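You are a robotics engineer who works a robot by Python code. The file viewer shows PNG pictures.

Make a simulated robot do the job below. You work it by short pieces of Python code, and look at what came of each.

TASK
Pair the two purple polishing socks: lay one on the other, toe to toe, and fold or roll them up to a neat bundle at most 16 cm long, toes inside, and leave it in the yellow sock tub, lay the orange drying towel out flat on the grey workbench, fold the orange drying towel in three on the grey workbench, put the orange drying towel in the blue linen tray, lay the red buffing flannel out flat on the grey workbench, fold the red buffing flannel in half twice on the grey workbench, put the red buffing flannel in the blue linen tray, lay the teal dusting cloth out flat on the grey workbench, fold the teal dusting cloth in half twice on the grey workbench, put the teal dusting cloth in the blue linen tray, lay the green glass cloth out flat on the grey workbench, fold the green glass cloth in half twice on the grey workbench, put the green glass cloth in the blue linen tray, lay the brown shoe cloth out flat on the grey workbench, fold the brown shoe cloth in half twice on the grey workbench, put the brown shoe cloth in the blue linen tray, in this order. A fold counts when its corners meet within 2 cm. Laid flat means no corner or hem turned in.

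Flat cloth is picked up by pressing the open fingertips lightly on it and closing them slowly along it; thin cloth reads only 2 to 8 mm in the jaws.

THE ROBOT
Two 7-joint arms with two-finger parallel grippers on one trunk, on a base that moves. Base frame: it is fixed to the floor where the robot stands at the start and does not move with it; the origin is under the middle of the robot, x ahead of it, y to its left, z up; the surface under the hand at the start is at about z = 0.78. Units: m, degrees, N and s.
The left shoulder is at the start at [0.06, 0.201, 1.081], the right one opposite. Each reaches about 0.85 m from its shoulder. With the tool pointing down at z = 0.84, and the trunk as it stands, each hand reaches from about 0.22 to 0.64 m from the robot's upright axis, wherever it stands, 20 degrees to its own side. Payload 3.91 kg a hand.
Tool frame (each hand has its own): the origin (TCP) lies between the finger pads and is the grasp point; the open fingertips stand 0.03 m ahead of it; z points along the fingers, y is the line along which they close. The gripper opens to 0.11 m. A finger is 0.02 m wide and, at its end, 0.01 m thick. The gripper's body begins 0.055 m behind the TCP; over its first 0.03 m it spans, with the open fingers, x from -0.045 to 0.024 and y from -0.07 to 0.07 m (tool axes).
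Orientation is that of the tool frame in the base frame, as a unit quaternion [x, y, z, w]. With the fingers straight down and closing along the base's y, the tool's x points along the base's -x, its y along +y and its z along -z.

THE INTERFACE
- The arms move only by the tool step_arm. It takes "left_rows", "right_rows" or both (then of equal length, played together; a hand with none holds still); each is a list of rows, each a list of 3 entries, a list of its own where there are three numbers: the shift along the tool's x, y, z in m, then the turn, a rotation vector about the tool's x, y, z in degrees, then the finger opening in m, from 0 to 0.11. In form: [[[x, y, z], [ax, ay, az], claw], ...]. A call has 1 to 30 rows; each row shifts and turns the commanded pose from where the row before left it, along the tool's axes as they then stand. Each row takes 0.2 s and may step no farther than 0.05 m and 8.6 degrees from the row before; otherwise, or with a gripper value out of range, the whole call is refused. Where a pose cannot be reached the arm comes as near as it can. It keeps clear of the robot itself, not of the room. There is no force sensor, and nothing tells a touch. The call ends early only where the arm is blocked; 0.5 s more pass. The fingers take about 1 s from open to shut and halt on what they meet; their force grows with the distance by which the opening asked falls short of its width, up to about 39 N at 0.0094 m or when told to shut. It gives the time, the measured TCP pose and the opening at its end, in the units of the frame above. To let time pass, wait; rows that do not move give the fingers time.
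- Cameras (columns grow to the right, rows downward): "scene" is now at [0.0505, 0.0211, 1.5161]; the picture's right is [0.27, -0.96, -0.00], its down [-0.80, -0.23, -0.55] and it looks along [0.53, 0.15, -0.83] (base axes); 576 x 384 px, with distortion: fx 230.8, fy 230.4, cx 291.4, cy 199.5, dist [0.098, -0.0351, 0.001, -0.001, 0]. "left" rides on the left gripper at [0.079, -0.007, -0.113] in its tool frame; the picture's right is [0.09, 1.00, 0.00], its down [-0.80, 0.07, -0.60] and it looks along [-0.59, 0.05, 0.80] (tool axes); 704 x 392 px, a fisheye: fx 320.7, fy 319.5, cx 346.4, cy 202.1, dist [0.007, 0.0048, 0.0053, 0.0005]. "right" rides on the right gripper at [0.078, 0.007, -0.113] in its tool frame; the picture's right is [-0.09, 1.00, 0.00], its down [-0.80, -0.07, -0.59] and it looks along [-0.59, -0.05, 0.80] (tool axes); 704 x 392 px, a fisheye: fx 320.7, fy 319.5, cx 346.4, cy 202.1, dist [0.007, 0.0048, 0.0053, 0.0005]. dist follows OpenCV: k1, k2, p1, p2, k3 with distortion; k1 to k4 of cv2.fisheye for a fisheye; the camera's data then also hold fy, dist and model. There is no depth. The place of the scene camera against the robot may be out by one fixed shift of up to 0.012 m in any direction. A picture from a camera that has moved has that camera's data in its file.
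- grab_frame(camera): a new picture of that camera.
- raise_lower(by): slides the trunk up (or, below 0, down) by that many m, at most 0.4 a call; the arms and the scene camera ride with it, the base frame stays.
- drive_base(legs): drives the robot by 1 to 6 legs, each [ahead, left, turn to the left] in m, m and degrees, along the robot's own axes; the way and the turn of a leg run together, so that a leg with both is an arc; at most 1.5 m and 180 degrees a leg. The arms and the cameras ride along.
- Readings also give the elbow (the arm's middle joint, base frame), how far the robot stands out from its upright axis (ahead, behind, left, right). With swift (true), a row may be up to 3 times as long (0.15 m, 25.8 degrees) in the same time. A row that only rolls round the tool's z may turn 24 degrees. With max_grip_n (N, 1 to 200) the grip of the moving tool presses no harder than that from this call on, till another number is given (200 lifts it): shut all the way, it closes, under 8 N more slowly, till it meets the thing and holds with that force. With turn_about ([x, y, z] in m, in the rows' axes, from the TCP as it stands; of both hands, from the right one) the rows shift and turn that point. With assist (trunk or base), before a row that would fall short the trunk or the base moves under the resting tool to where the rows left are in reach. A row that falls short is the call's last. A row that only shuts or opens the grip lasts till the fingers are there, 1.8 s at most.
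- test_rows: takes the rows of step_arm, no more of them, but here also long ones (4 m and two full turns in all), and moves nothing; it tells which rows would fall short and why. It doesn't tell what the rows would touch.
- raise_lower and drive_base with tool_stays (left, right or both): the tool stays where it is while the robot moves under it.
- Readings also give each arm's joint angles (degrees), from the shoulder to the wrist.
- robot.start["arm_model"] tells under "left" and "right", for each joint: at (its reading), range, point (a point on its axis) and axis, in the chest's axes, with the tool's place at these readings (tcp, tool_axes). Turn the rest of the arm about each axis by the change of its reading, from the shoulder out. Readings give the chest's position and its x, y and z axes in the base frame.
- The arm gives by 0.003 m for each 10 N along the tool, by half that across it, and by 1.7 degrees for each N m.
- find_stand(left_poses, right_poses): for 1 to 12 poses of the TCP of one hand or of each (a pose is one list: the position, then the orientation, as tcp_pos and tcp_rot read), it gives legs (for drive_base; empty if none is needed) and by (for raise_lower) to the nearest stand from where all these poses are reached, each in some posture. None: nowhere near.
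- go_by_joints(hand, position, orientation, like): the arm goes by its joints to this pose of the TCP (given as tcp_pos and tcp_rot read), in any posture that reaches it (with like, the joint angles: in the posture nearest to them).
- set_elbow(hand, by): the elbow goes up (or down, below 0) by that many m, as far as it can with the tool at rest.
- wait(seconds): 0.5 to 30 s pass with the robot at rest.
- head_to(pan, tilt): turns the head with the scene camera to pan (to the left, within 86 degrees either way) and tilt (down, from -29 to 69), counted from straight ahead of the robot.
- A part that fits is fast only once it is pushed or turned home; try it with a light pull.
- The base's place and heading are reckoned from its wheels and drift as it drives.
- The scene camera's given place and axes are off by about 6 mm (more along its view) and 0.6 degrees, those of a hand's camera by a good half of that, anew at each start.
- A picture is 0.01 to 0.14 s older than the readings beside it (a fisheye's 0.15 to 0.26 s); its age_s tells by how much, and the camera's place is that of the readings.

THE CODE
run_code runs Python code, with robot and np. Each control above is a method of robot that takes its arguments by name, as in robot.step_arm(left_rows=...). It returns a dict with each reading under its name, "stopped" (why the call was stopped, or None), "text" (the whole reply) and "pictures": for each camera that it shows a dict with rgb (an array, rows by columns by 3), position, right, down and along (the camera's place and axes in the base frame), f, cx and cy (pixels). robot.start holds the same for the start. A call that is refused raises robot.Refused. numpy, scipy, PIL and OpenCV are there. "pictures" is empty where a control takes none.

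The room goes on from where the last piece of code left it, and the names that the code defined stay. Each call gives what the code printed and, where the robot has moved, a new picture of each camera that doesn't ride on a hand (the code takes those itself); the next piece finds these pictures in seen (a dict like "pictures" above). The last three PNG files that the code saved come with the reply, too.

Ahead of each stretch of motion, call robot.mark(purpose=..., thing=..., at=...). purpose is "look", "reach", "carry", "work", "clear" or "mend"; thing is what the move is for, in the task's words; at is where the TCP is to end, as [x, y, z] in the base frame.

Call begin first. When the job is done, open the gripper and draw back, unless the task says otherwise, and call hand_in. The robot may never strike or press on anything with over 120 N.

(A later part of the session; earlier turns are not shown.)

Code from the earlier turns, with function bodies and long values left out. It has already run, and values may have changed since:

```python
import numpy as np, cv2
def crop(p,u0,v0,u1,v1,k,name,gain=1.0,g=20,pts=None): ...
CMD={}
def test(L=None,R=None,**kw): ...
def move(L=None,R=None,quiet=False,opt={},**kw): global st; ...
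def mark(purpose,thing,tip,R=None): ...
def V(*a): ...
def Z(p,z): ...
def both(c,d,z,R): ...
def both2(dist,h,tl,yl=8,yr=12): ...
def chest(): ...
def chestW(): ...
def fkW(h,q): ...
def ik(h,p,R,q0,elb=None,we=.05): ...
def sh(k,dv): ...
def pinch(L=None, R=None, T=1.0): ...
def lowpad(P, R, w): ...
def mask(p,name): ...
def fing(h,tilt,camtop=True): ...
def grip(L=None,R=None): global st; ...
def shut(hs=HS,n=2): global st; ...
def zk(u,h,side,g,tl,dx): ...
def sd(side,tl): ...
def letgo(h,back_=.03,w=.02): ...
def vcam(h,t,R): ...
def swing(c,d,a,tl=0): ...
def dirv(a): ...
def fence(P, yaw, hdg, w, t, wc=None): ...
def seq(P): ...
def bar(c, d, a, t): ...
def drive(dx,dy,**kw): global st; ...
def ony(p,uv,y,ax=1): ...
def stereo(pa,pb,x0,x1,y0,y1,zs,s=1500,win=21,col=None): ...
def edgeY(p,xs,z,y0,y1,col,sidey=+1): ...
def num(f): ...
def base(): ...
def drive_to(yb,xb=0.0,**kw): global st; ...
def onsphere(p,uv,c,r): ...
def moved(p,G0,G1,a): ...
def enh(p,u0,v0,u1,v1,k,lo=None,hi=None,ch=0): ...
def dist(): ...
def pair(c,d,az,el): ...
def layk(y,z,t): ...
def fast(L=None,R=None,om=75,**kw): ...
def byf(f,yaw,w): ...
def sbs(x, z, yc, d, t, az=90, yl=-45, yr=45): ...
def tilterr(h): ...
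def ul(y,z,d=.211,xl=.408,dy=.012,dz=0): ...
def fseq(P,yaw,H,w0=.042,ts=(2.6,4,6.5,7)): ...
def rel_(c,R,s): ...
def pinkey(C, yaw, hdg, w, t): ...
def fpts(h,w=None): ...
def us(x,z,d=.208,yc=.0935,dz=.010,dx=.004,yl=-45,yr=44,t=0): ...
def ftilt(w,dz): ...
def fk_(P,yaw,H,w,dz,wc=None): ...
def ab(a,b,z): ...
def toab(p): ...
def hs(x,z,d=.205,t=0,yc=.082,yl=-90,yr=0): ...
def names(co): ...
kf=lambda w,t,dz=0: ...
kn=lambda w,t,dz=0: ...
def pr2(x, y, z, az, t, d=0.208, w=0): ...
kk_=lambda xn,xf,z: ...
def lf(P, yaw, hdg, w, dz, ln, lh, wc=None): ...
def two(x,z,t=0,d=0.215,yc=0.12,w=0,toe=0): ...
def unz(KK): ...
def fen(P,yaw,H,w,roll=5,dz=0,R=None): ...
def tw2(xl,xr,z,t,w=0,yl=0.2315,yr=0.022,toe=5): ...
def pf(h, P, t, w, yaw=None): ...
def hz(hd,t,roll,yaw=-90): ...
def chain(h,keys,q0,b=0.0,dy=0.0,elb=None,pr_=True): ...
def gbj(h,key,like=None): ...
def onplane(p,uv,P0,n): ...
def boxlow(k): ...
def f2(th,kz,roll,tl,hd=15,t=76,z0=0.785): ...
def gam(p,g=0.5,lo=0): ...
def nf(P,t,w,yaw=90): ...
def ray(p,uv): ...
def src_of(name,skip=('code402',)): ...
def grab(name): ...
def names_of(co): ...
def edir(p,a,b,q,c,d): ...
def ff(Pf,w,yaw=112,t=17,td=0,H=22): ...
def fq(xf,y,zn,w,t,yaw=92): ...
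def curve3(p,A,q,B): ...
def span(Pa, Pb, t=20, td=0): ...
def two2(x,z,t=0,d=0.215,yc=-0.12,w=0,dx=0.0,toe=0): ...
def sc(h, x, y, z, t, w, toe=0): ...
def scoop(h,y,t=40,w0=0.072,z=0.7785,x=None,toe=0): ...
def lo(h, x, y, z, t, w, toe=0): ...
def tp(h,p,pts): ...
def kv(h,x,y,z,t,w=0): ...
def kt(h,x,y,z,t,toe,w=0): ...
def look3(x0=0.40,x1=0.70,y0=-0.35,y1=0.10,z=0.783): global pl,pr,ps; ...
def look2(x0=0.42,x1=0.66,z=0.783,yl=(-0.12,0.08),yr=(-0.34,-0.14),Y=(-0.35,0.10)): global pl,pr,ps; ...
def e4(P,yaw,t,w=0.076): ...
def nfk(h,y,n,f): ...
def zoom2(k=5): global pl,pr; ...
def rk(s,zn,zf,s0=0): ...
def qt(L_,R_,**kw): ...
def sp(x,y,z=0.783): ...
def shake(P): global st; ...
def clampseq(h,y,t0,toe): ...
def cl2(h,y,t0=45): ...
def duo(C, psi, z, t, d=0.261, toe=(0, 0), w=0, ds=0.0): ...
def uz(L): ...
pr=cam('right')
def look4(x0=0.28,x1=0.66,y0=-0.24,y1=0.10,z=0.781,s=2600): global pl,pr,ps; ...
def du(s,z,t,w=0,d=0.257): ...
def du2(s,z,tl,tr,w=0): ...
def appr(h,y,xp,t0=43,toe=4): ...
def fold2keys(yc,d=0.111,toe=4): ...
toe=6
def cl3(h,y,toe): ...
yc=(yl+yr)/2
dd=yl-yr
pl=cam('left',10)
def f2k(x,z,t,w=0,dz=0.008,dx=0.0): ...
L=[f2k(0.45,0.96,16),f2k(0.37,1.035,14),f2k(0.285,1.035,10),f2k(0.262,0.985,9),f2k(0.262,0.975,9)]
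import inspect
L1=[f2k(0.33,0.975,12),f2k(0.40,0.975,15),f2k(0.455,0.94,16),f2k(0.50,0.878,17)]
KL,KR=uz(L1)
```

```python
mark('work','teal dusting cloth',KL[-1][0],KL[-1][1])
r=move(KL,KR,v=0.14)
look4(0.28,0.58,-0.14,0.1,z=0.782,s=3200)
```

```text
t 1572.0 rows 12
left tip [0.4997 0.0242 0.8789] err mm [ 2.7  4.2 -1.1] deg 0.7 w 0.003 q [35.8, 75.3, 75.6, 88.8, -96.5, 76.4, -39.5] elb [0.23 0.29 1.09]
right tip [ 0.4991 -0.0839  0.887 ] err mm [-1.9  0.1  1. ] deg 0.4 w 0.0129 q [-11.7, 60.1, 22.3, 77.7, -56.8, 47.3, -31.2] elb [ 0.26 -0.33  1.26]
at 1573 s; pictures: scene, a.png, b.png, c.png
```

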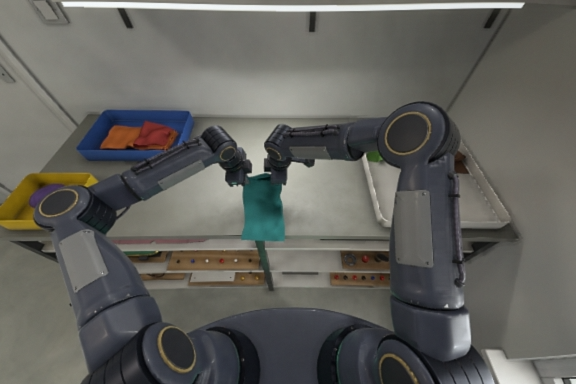

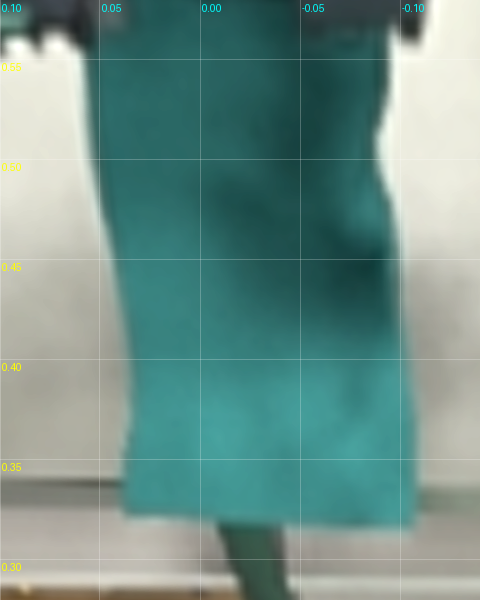

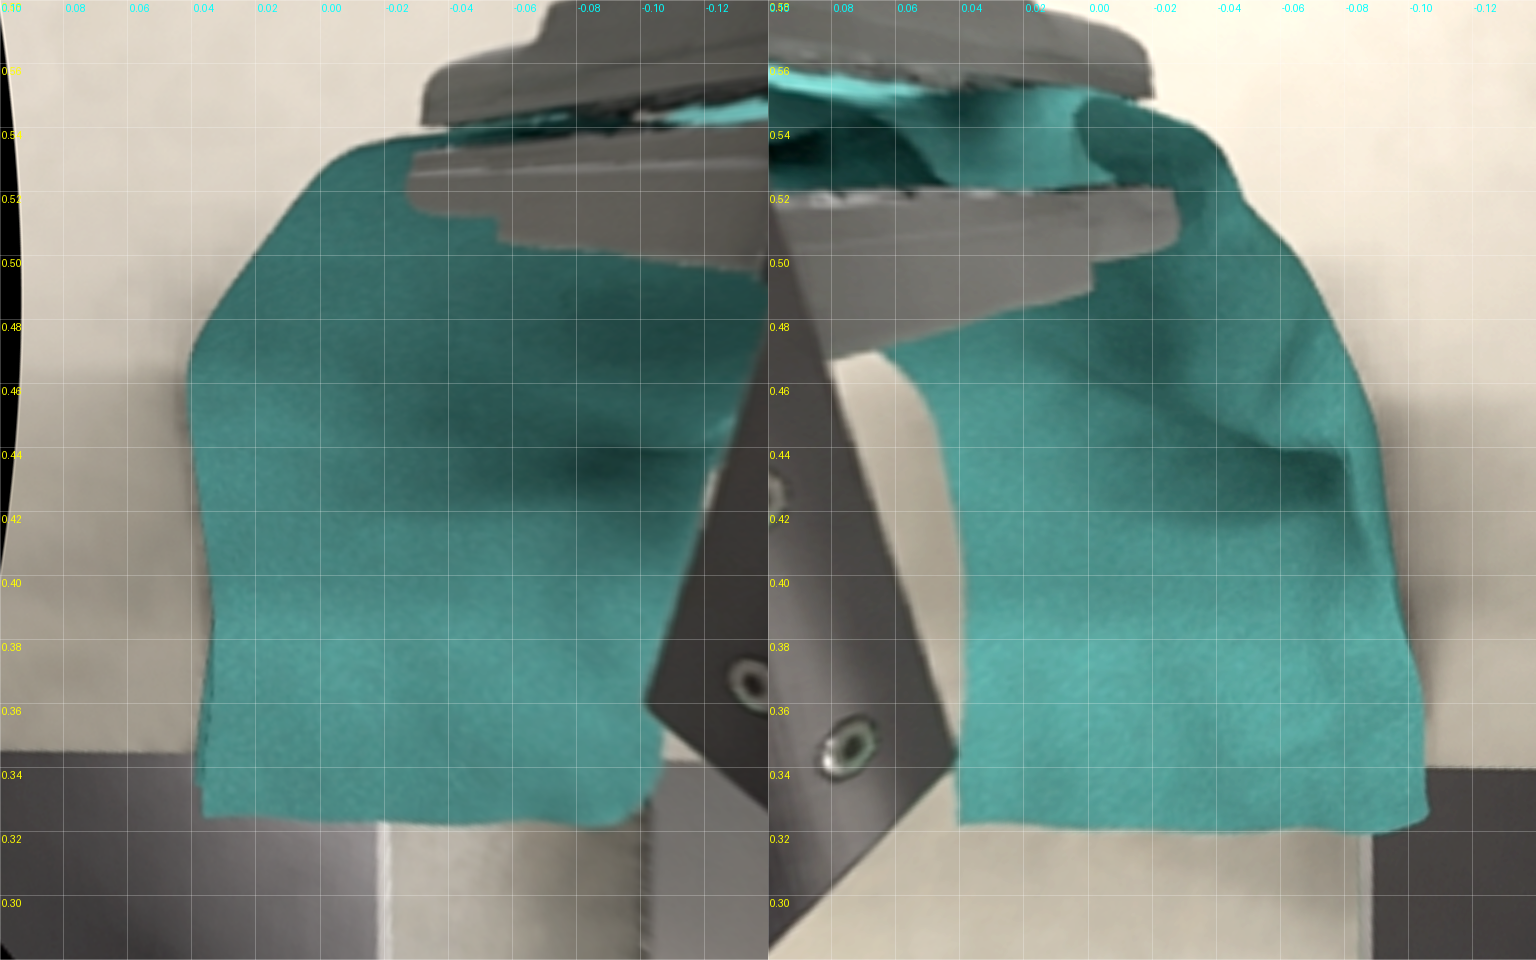

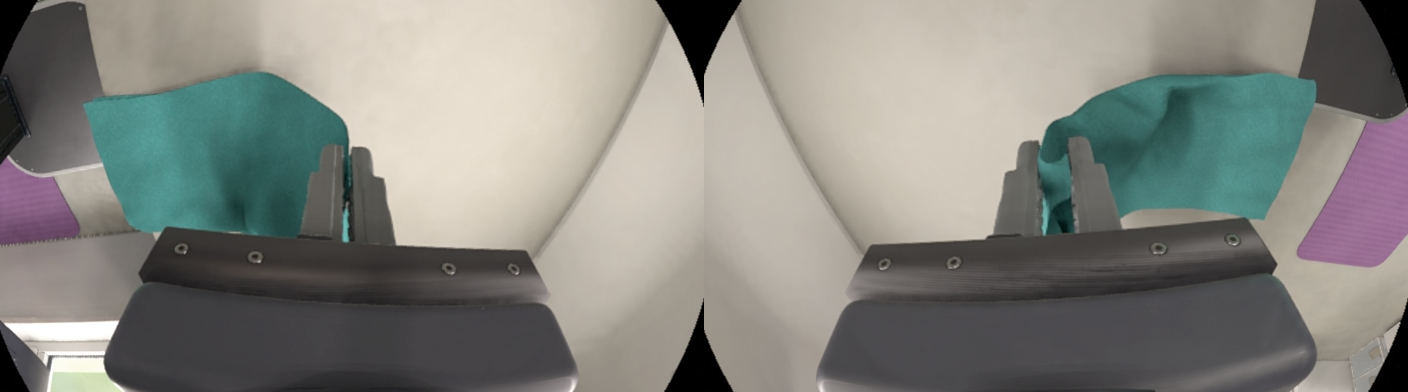

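```python
crop(pl,70,55,290,165,7,'a.png',gain=1.3)
crop(pr,440,55,640,235,6,'b.png',gain=1.3)
```

```text
at 1573 s; pictures: a.png, b.png
```

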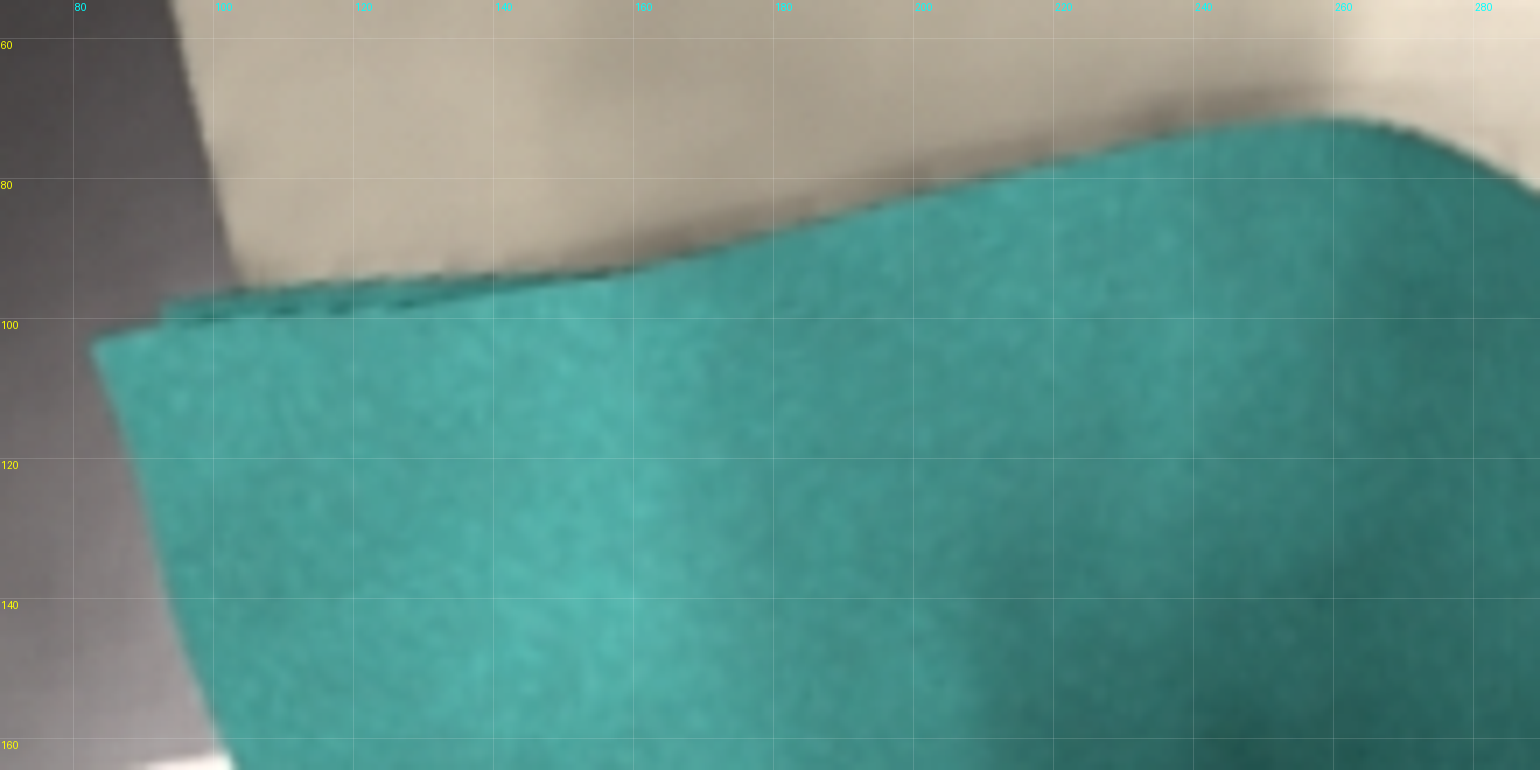

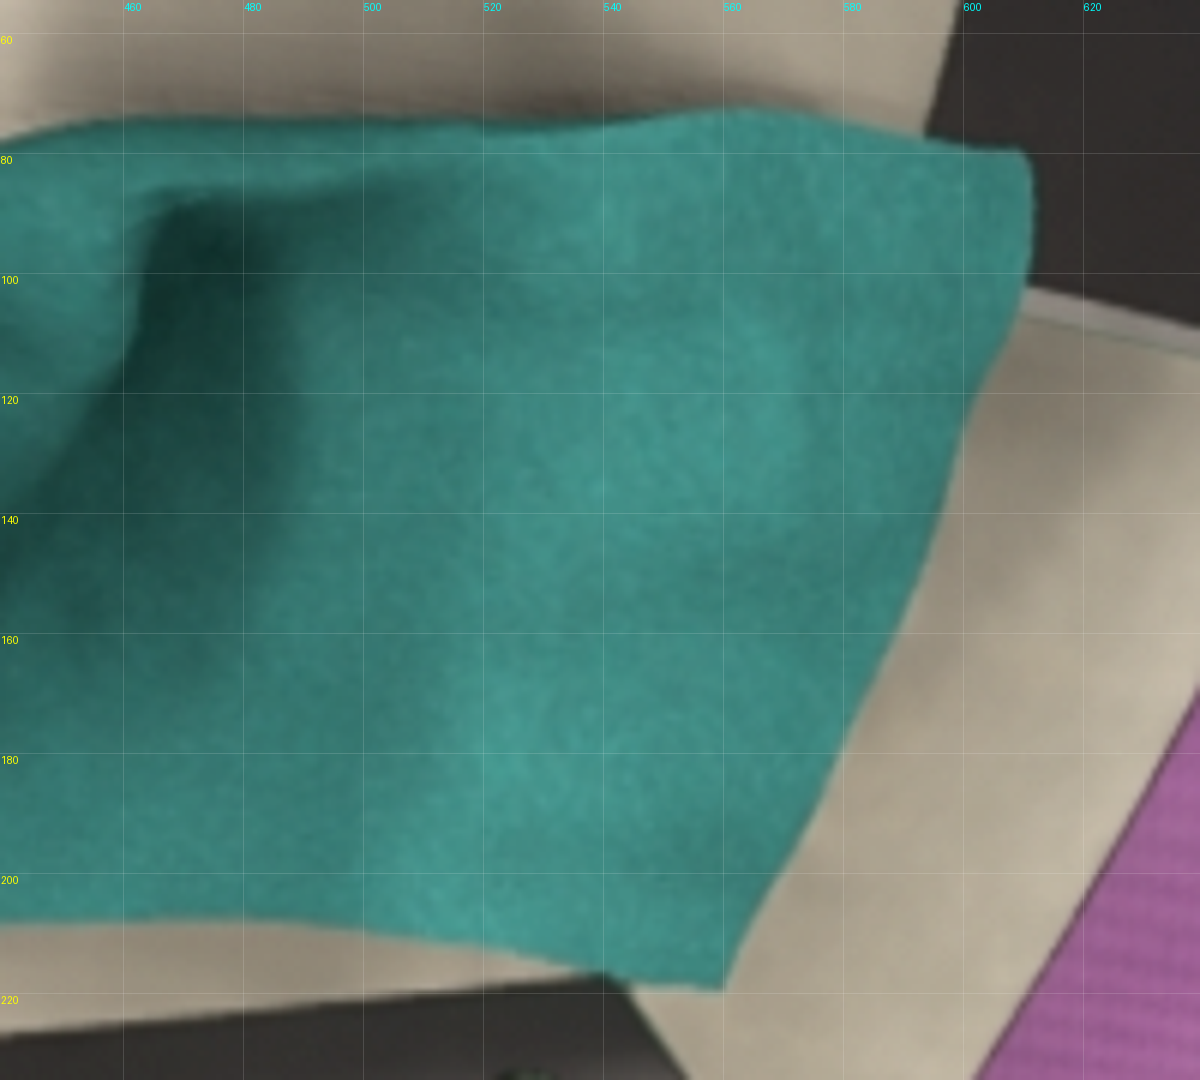

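```python
for k in [f2k(0.45,0.85,20),f2k(0.45,0.85,20,0,0.0,0.01)]:
    print([np.round(a[0],4) for a in k],[a[2] for a in k])
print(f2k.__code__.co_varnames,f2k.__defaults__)
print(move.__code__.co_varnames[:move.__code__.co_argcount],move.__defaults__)
```

```text
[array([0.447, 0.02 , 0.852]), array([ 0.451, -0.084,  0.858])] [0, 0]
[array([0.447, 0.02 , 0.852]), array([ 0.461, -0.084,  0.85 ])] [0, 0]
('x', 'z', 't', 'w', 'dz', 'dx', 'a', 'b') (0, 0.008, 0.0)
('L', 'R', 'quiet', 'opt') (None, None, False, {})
at 1573 s; pictures: none, as the robot has not moved
```

```python
L2=[f2k(0.519,0.877,17)]
L3=[f2k(0.497,0.869,18),f2k(0.462,0.843,20,0,0.005,-0.004),f2k(0.432,0.812,22,0,0.003,-0.007)]
KL,KR=uz(L2+L3)
if test(KL,KR):
    mark('work','teal dusting cloth',KL[-1][0],KL[-1][1])
    a,b=uz(L2); r=move(a,b,v=0.06,quiet=True)
    a,b=uz(L3); r=move(a,b,v=0.08)
    look4(0.30,0.56,-0.14,0.1,z=0.782,s=3200)
```

```text
test 6 every row is in reach
t 1576.0 rows 9
left tip [0.4294 0.0242 0.812 ] err mm [ 0.4  4.2 -2. ] deg 0.5 w 0.003 q [45.3, 78.5, 68.9, 108.9, -112.6, 69.4, -24.1] elb [0.2  0.32 1.06]
right tip [ 0.4241 -0.0834  0.8164] err mm [-1.9  0.6  1.4] deg 0.3 w 0.013 q [-21.8, 59.7, 7.0, 97.8, -76.8, 27.7, 1.0] elb [ 0.24 -0.28  1.28]
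at 1576 s; pictures: scene, a.png, b.png, c.png
```

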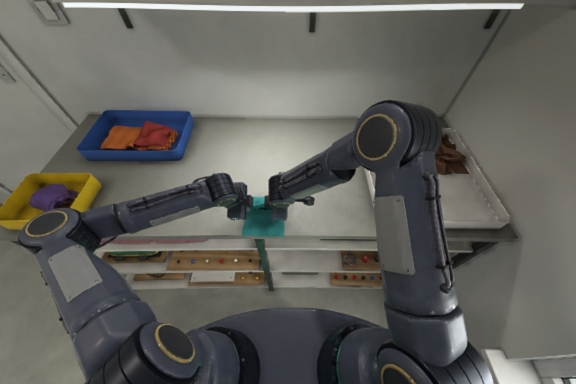

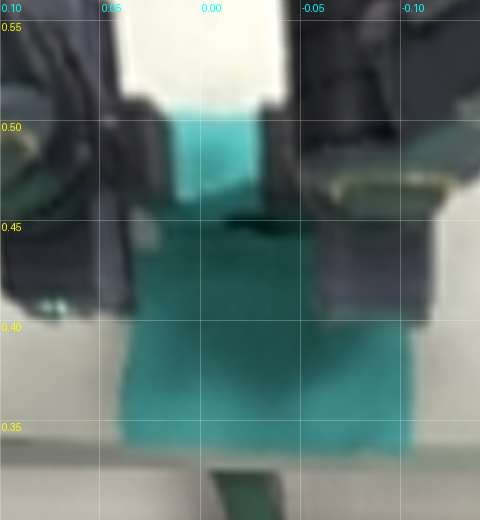

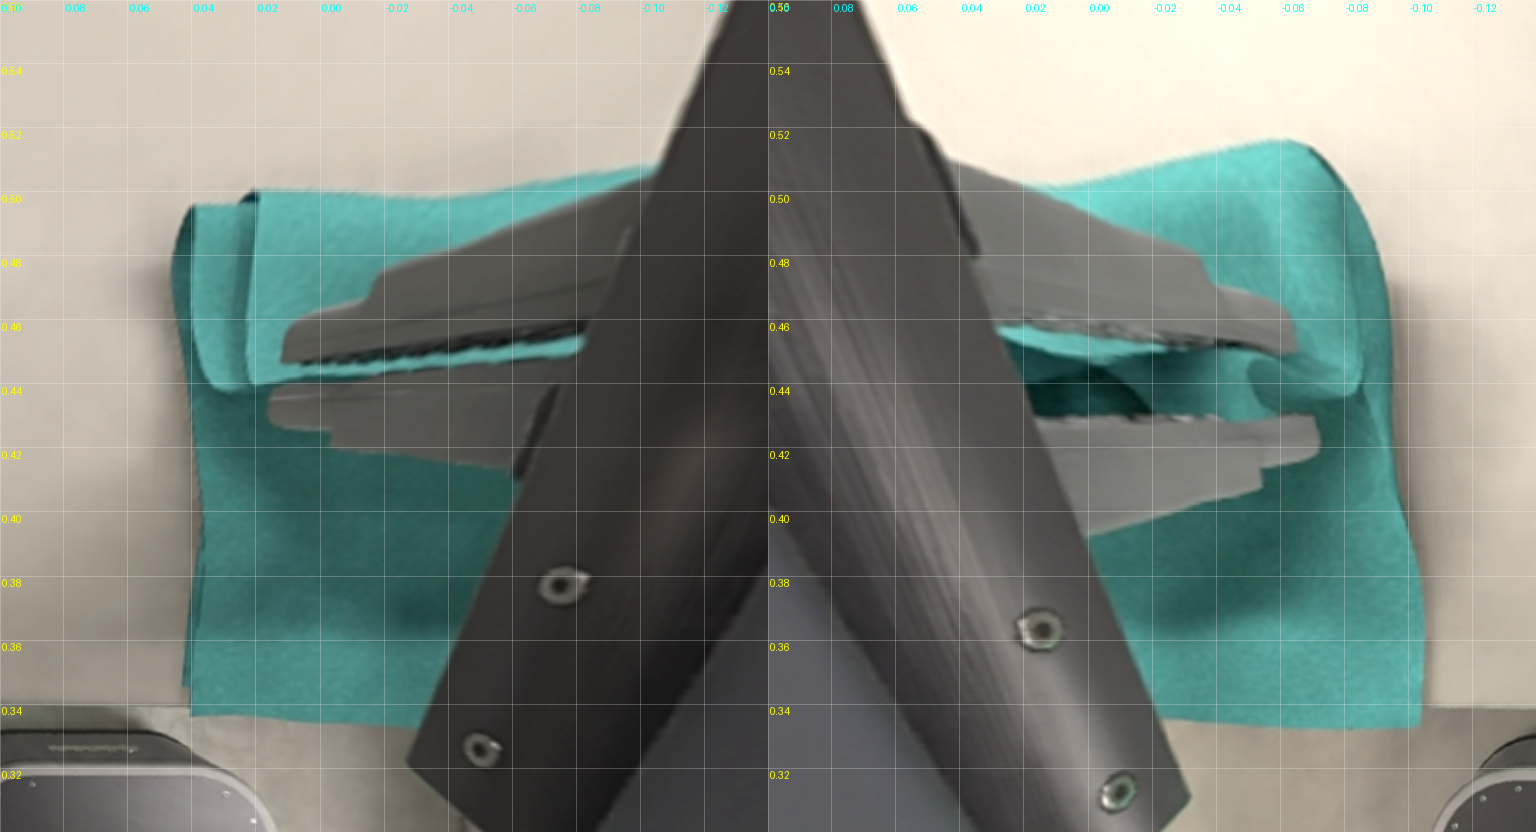

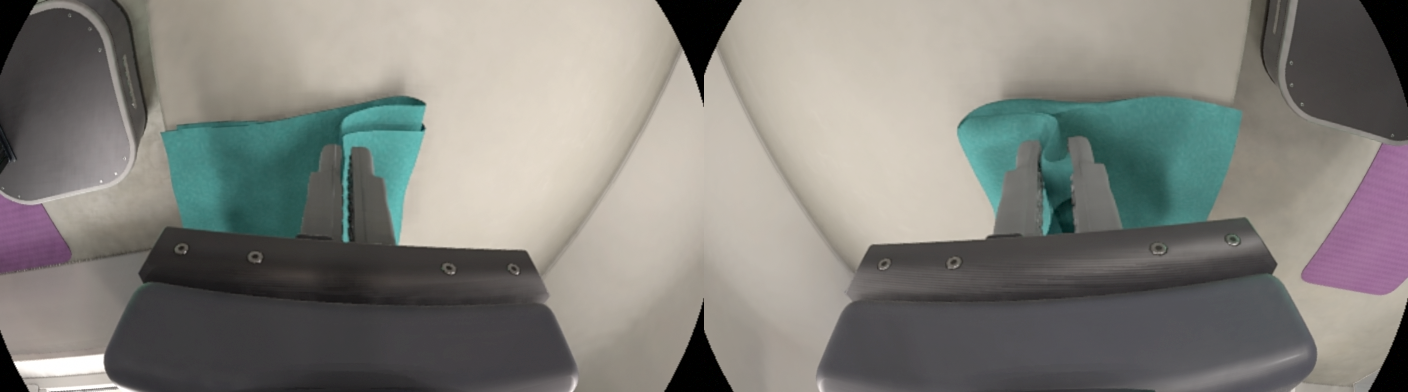

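```python
def f3k(x,z,t,wl,wr,dz=0.003,dx=-0.007,dy=-0.003):
    a,b=f2k(x,z,t,0,dz,dx)
    return [(a[0]+V(0,dy,0),a[1],wl),(b[0]+V(0,dy*0,0),b[1],wr)]
L4=[f3k(0.412,0.799,22,0,0),f3k(0.395,0.7945,22,0,0)]
KL,KR=uz(L4)
if test(KL,KR):
    mark('work','teal dusting cloth',KL[-1][0],KL[-1][1])
    r=move(KL,KR,v=0.05)
    look4(0.30,0.56,-0.14,0.1,z=0.782,s=3200)
    crop(pl,150,60,450,260,4,'a.png',gain=1.3)
```

```text
test 4 every row is in reach
t 1577.6 rows 6
left tip [0.3944 0.0208 0.7952] err mm [ 2.4  3.8 -1.3] deg 0.4 w 0.003 q [48.1, 80.0, 66.5, 115.7, -117.9, 69.7, -18.6] elb [0.19 0.33 1.05]
right tip [ 0.3874 -0.0814  0.7978] err mm [-1.6  2.6  0.3] deg 0.4 w 0.0129 q [-27.7, 60.7, 1.3, 104.4, -88.7, 23.2, 18.9] elb [ 0.23 -0.25  1.28]
at 1578 s; pictures: scene, b.png, c.png, a.png
```

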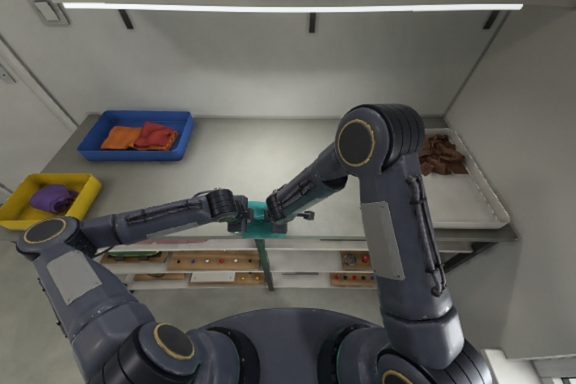

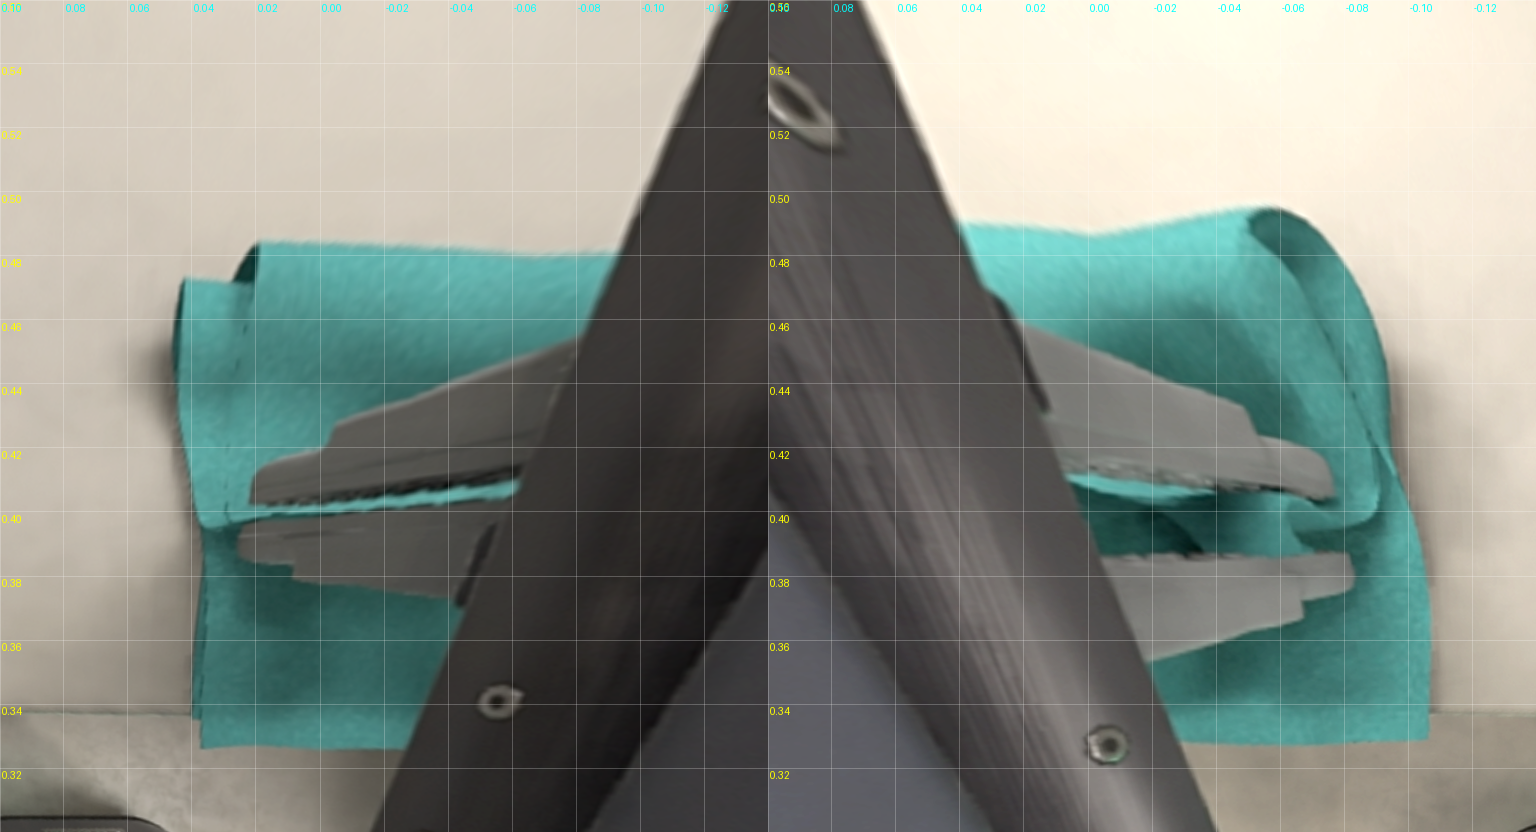

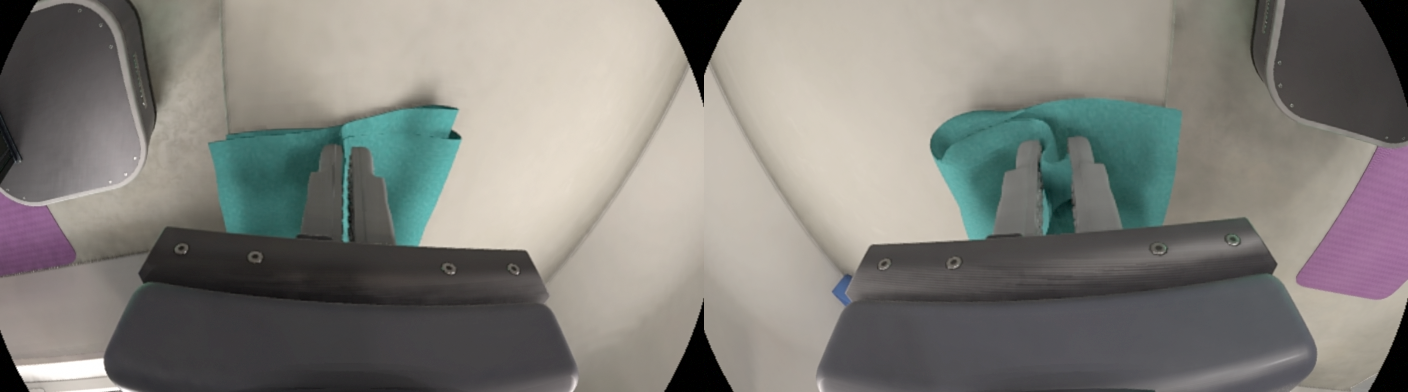

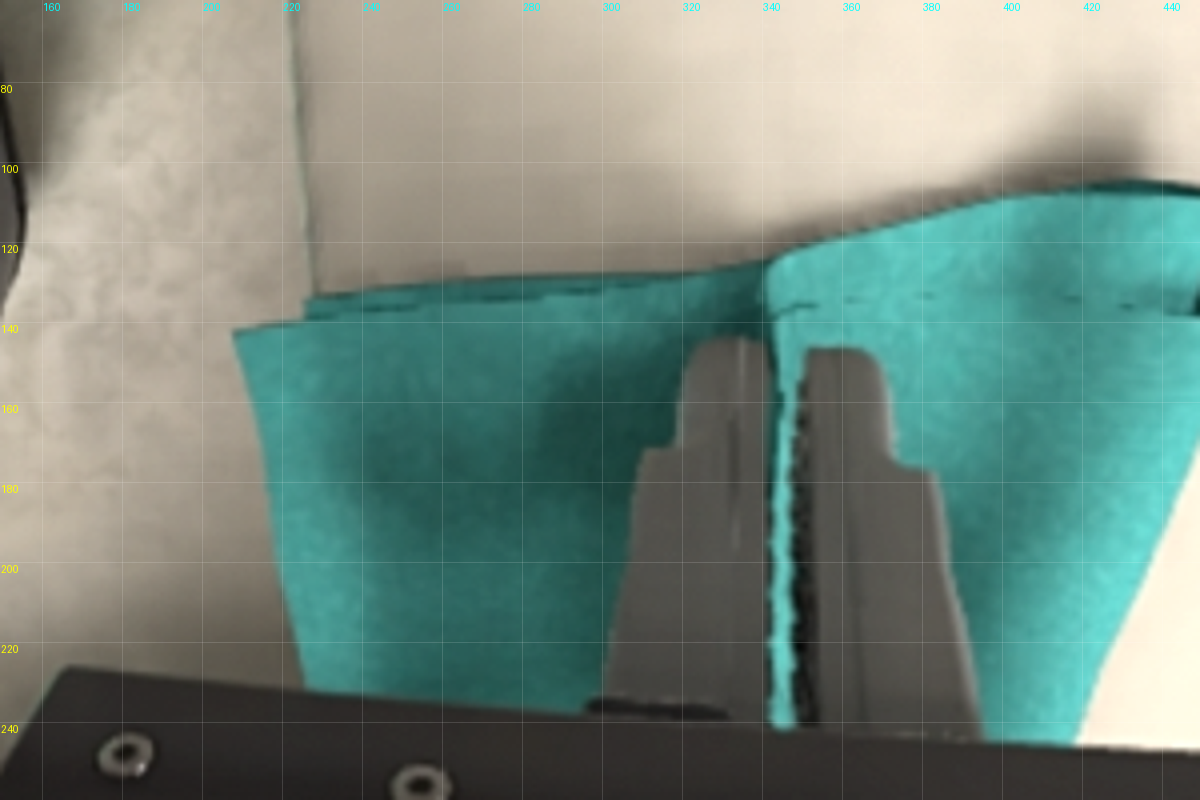

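```python
L5=[f3k(0.385,0.7935,22,0,0)]
L6=[f3k(0.383,0.7935,22,0.010,0.020),f3k(0.362,0.7935,22,0.012,0.022),f3k(0.338,0.793,22,0.014,0.024),f3k(0.322,0.794,22,0.016,0.026),f3k(0.305,0.83,20,0.03,0.035)]
KL,KR=uz(L5+L6)
if test(KL,KR):
    mark('work','teal dusting cloth',KL[-2][0],KL[-2][1])
    a,b=uz(L5); r=move(a,b,v=0.03)
    look4(0.30,0.56,-0.14,0.1,z=0.782,s=3200)
```

```text
test 8 every row is in reach
t 1578.5 rows 3
left tip [0.386  0.0207 0.7933] err mm [ 4.   3.7 -2.2] deg 0.3 w 0.003 q [48.7, 79.8, 66.0, 117.7, -118.9, 69.9, -16.9] elb [0.18 0.33 1.05]
right tip [ 0.3782 -0.0831  0.7964] err mm [-0.8  0.9 -0.1] deg 0.4 w 0.0129 q [-28.8, 60.5, 0.8, 106.1, -91.7, 22.9, 23.1] elb [ 0.22 -0.25  1.29]
at 1579 s; pictures: scene, a.png, b.png, c.png
```

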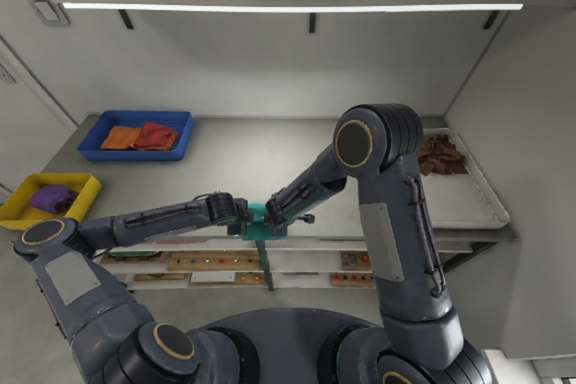

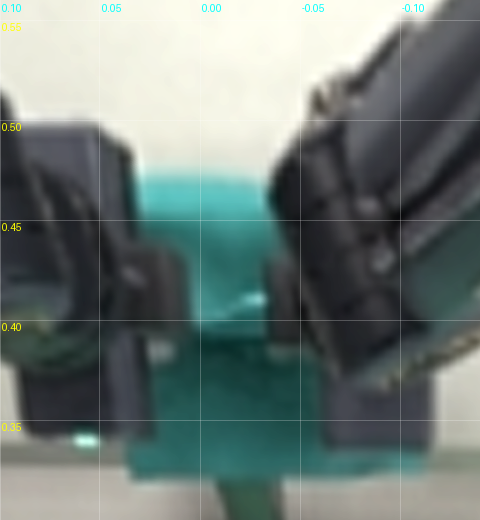

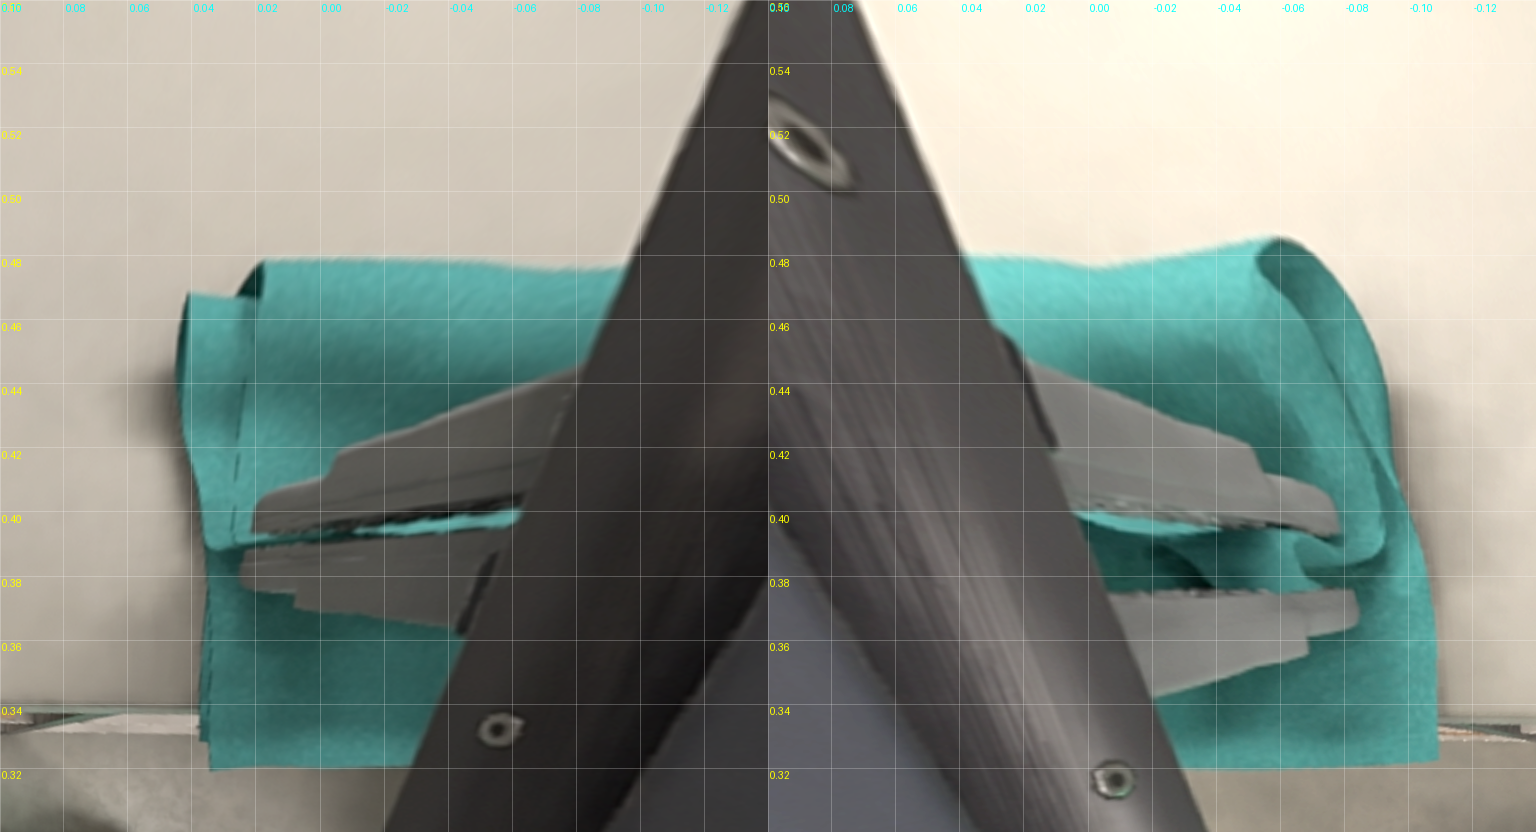

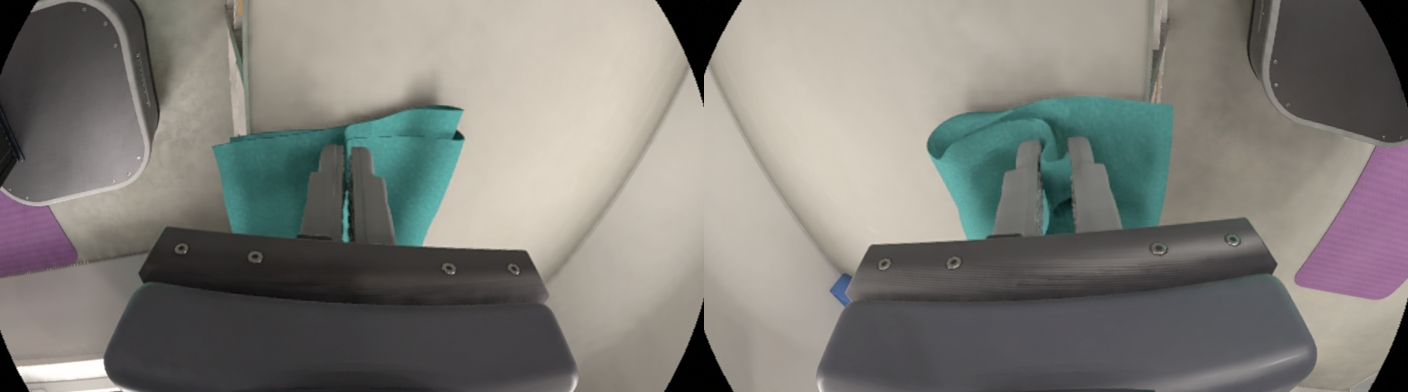

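```python
L5=[f3k(0.385,0.803,22,0,0,dz=0.005),f3k(0.374,0.804,22,0,0,dz=0.005)]
KL,KR=uz(L5)
if test(KL,KR):
    mark('work','teal dusting cloth',KL[-1][0],KL[-1][1])
    r=move(KL,KR,v=0.03)
    look4(0.30,0.56,-0.14,0.1,z=0.782,s=3200)
```

```text
test 4 every row is in reach
t 1580.0 rows 5
left tip [0.3726 0.0216 0.8051] err mm [ 1.6  4.6 -0.9] deg 0.5 w 0.003 q [49.0, 78.5, 67.5, 120.3, -117.5, 71.5, -15.8] elb [0.18 0.34 1.06]
right tip [ 0.3672 -0.0829  0.8087] err mm [-0.8  1.1 -0.3] deg 0.4 w 0.0129 q [-29.8, 57.9, 1.4, 108.7, -90.4, 23.7, 23.0] elb [ 0.22 -0.25  1.3 ]
at 1580 s; pictures: scene, a.png, b.png, c.png
```

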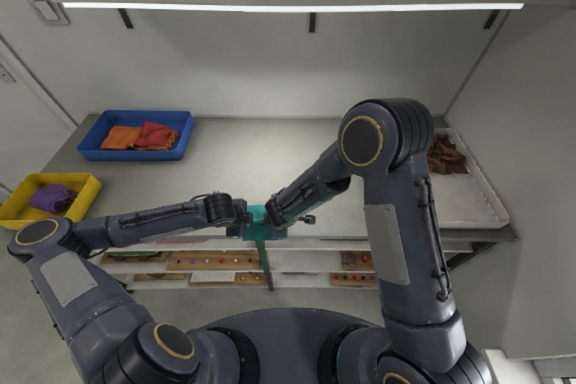

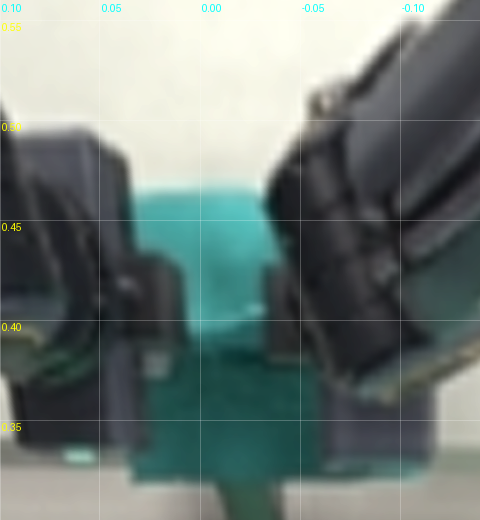

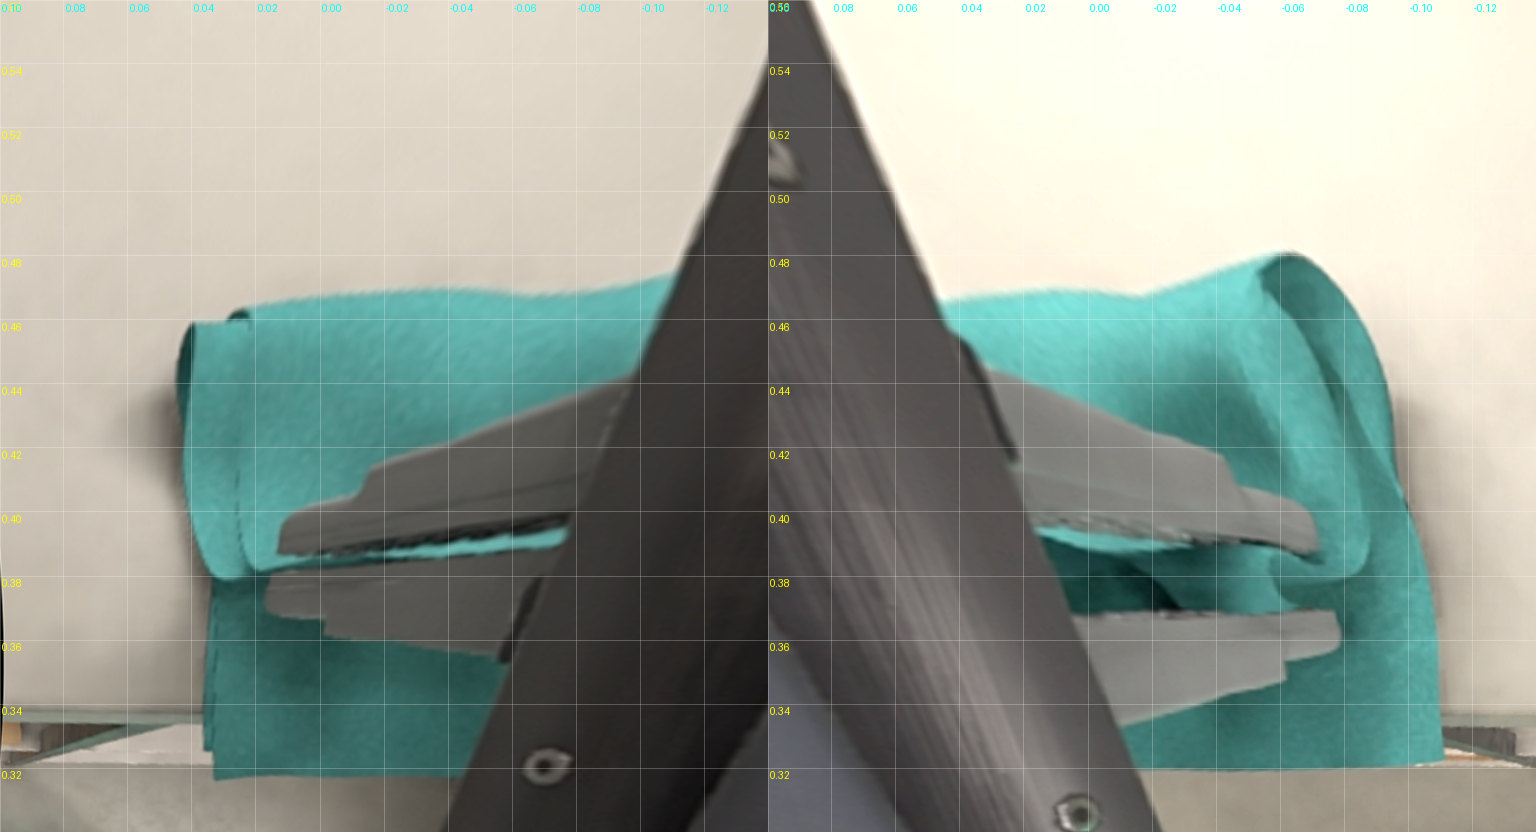

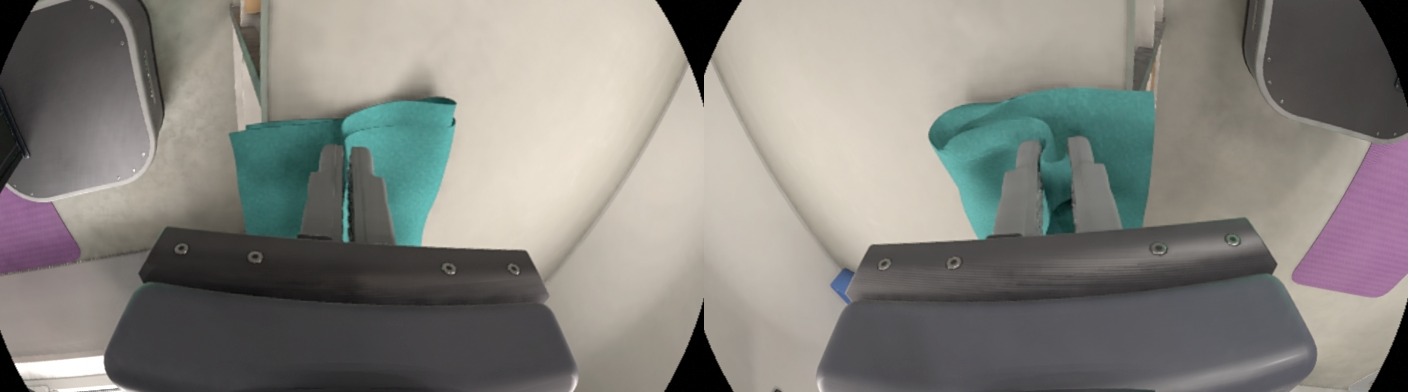

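```python
L6=[f3k(0.373,0.802,22,0.010,0.021,dz=0.005),f3k(0.352,0.800,22,0.012,0.023,dz=0.005),f3k(0.328,0.798,22,0.014,0.025,dz=0.005),f3k(0.308,0.799,22,0.016,0.027,dz=0.005)]
L7=[f3k(0.298,0.83,21,0.03,0.035),f3k(0.31,0.875,18,0.04,0.04)]
KL,KR=uz(L6+L7)
if test(KL,KR):
    mark('work','teal dusting cloth',KL[3][0],KL[3][1])
    a,b=uz(L6); r=move(a,b,v=0.04,quiet=True)
    mark('clear','teal dusting cloth',KL[-1][0],KL[-1][1])
    a,b=uz(L7); r=move(a,b,v=0.10)
    look4(0.28,0.54,-0.14,0.1,z=0.784,s=3200)
```

```text
test 8 every row is in reach
t 1585.3 rows 6
left tip [0.3106 0.0221 0.8765] err mm [ 3.6  5.1 -0.5] deg 0.5 w 0.04 q [50.7, 69.3, 80.1, 130.6, -100.6, 79.1, -12.1] elb [0.16 0.35 1.11]
right tip [ 0.3018 -0.0827  0.8788] err mm [-2.2  1.3  0.8] deg 0.2 w 0.0399 q [-29.4, 44.5, 11.7, 117.7, -71.3, 31.7, 9.8] elb [ 0.17 -0.29  1.35]
at 1585 s; pictures: scene, a.png, b.png, c.png
```

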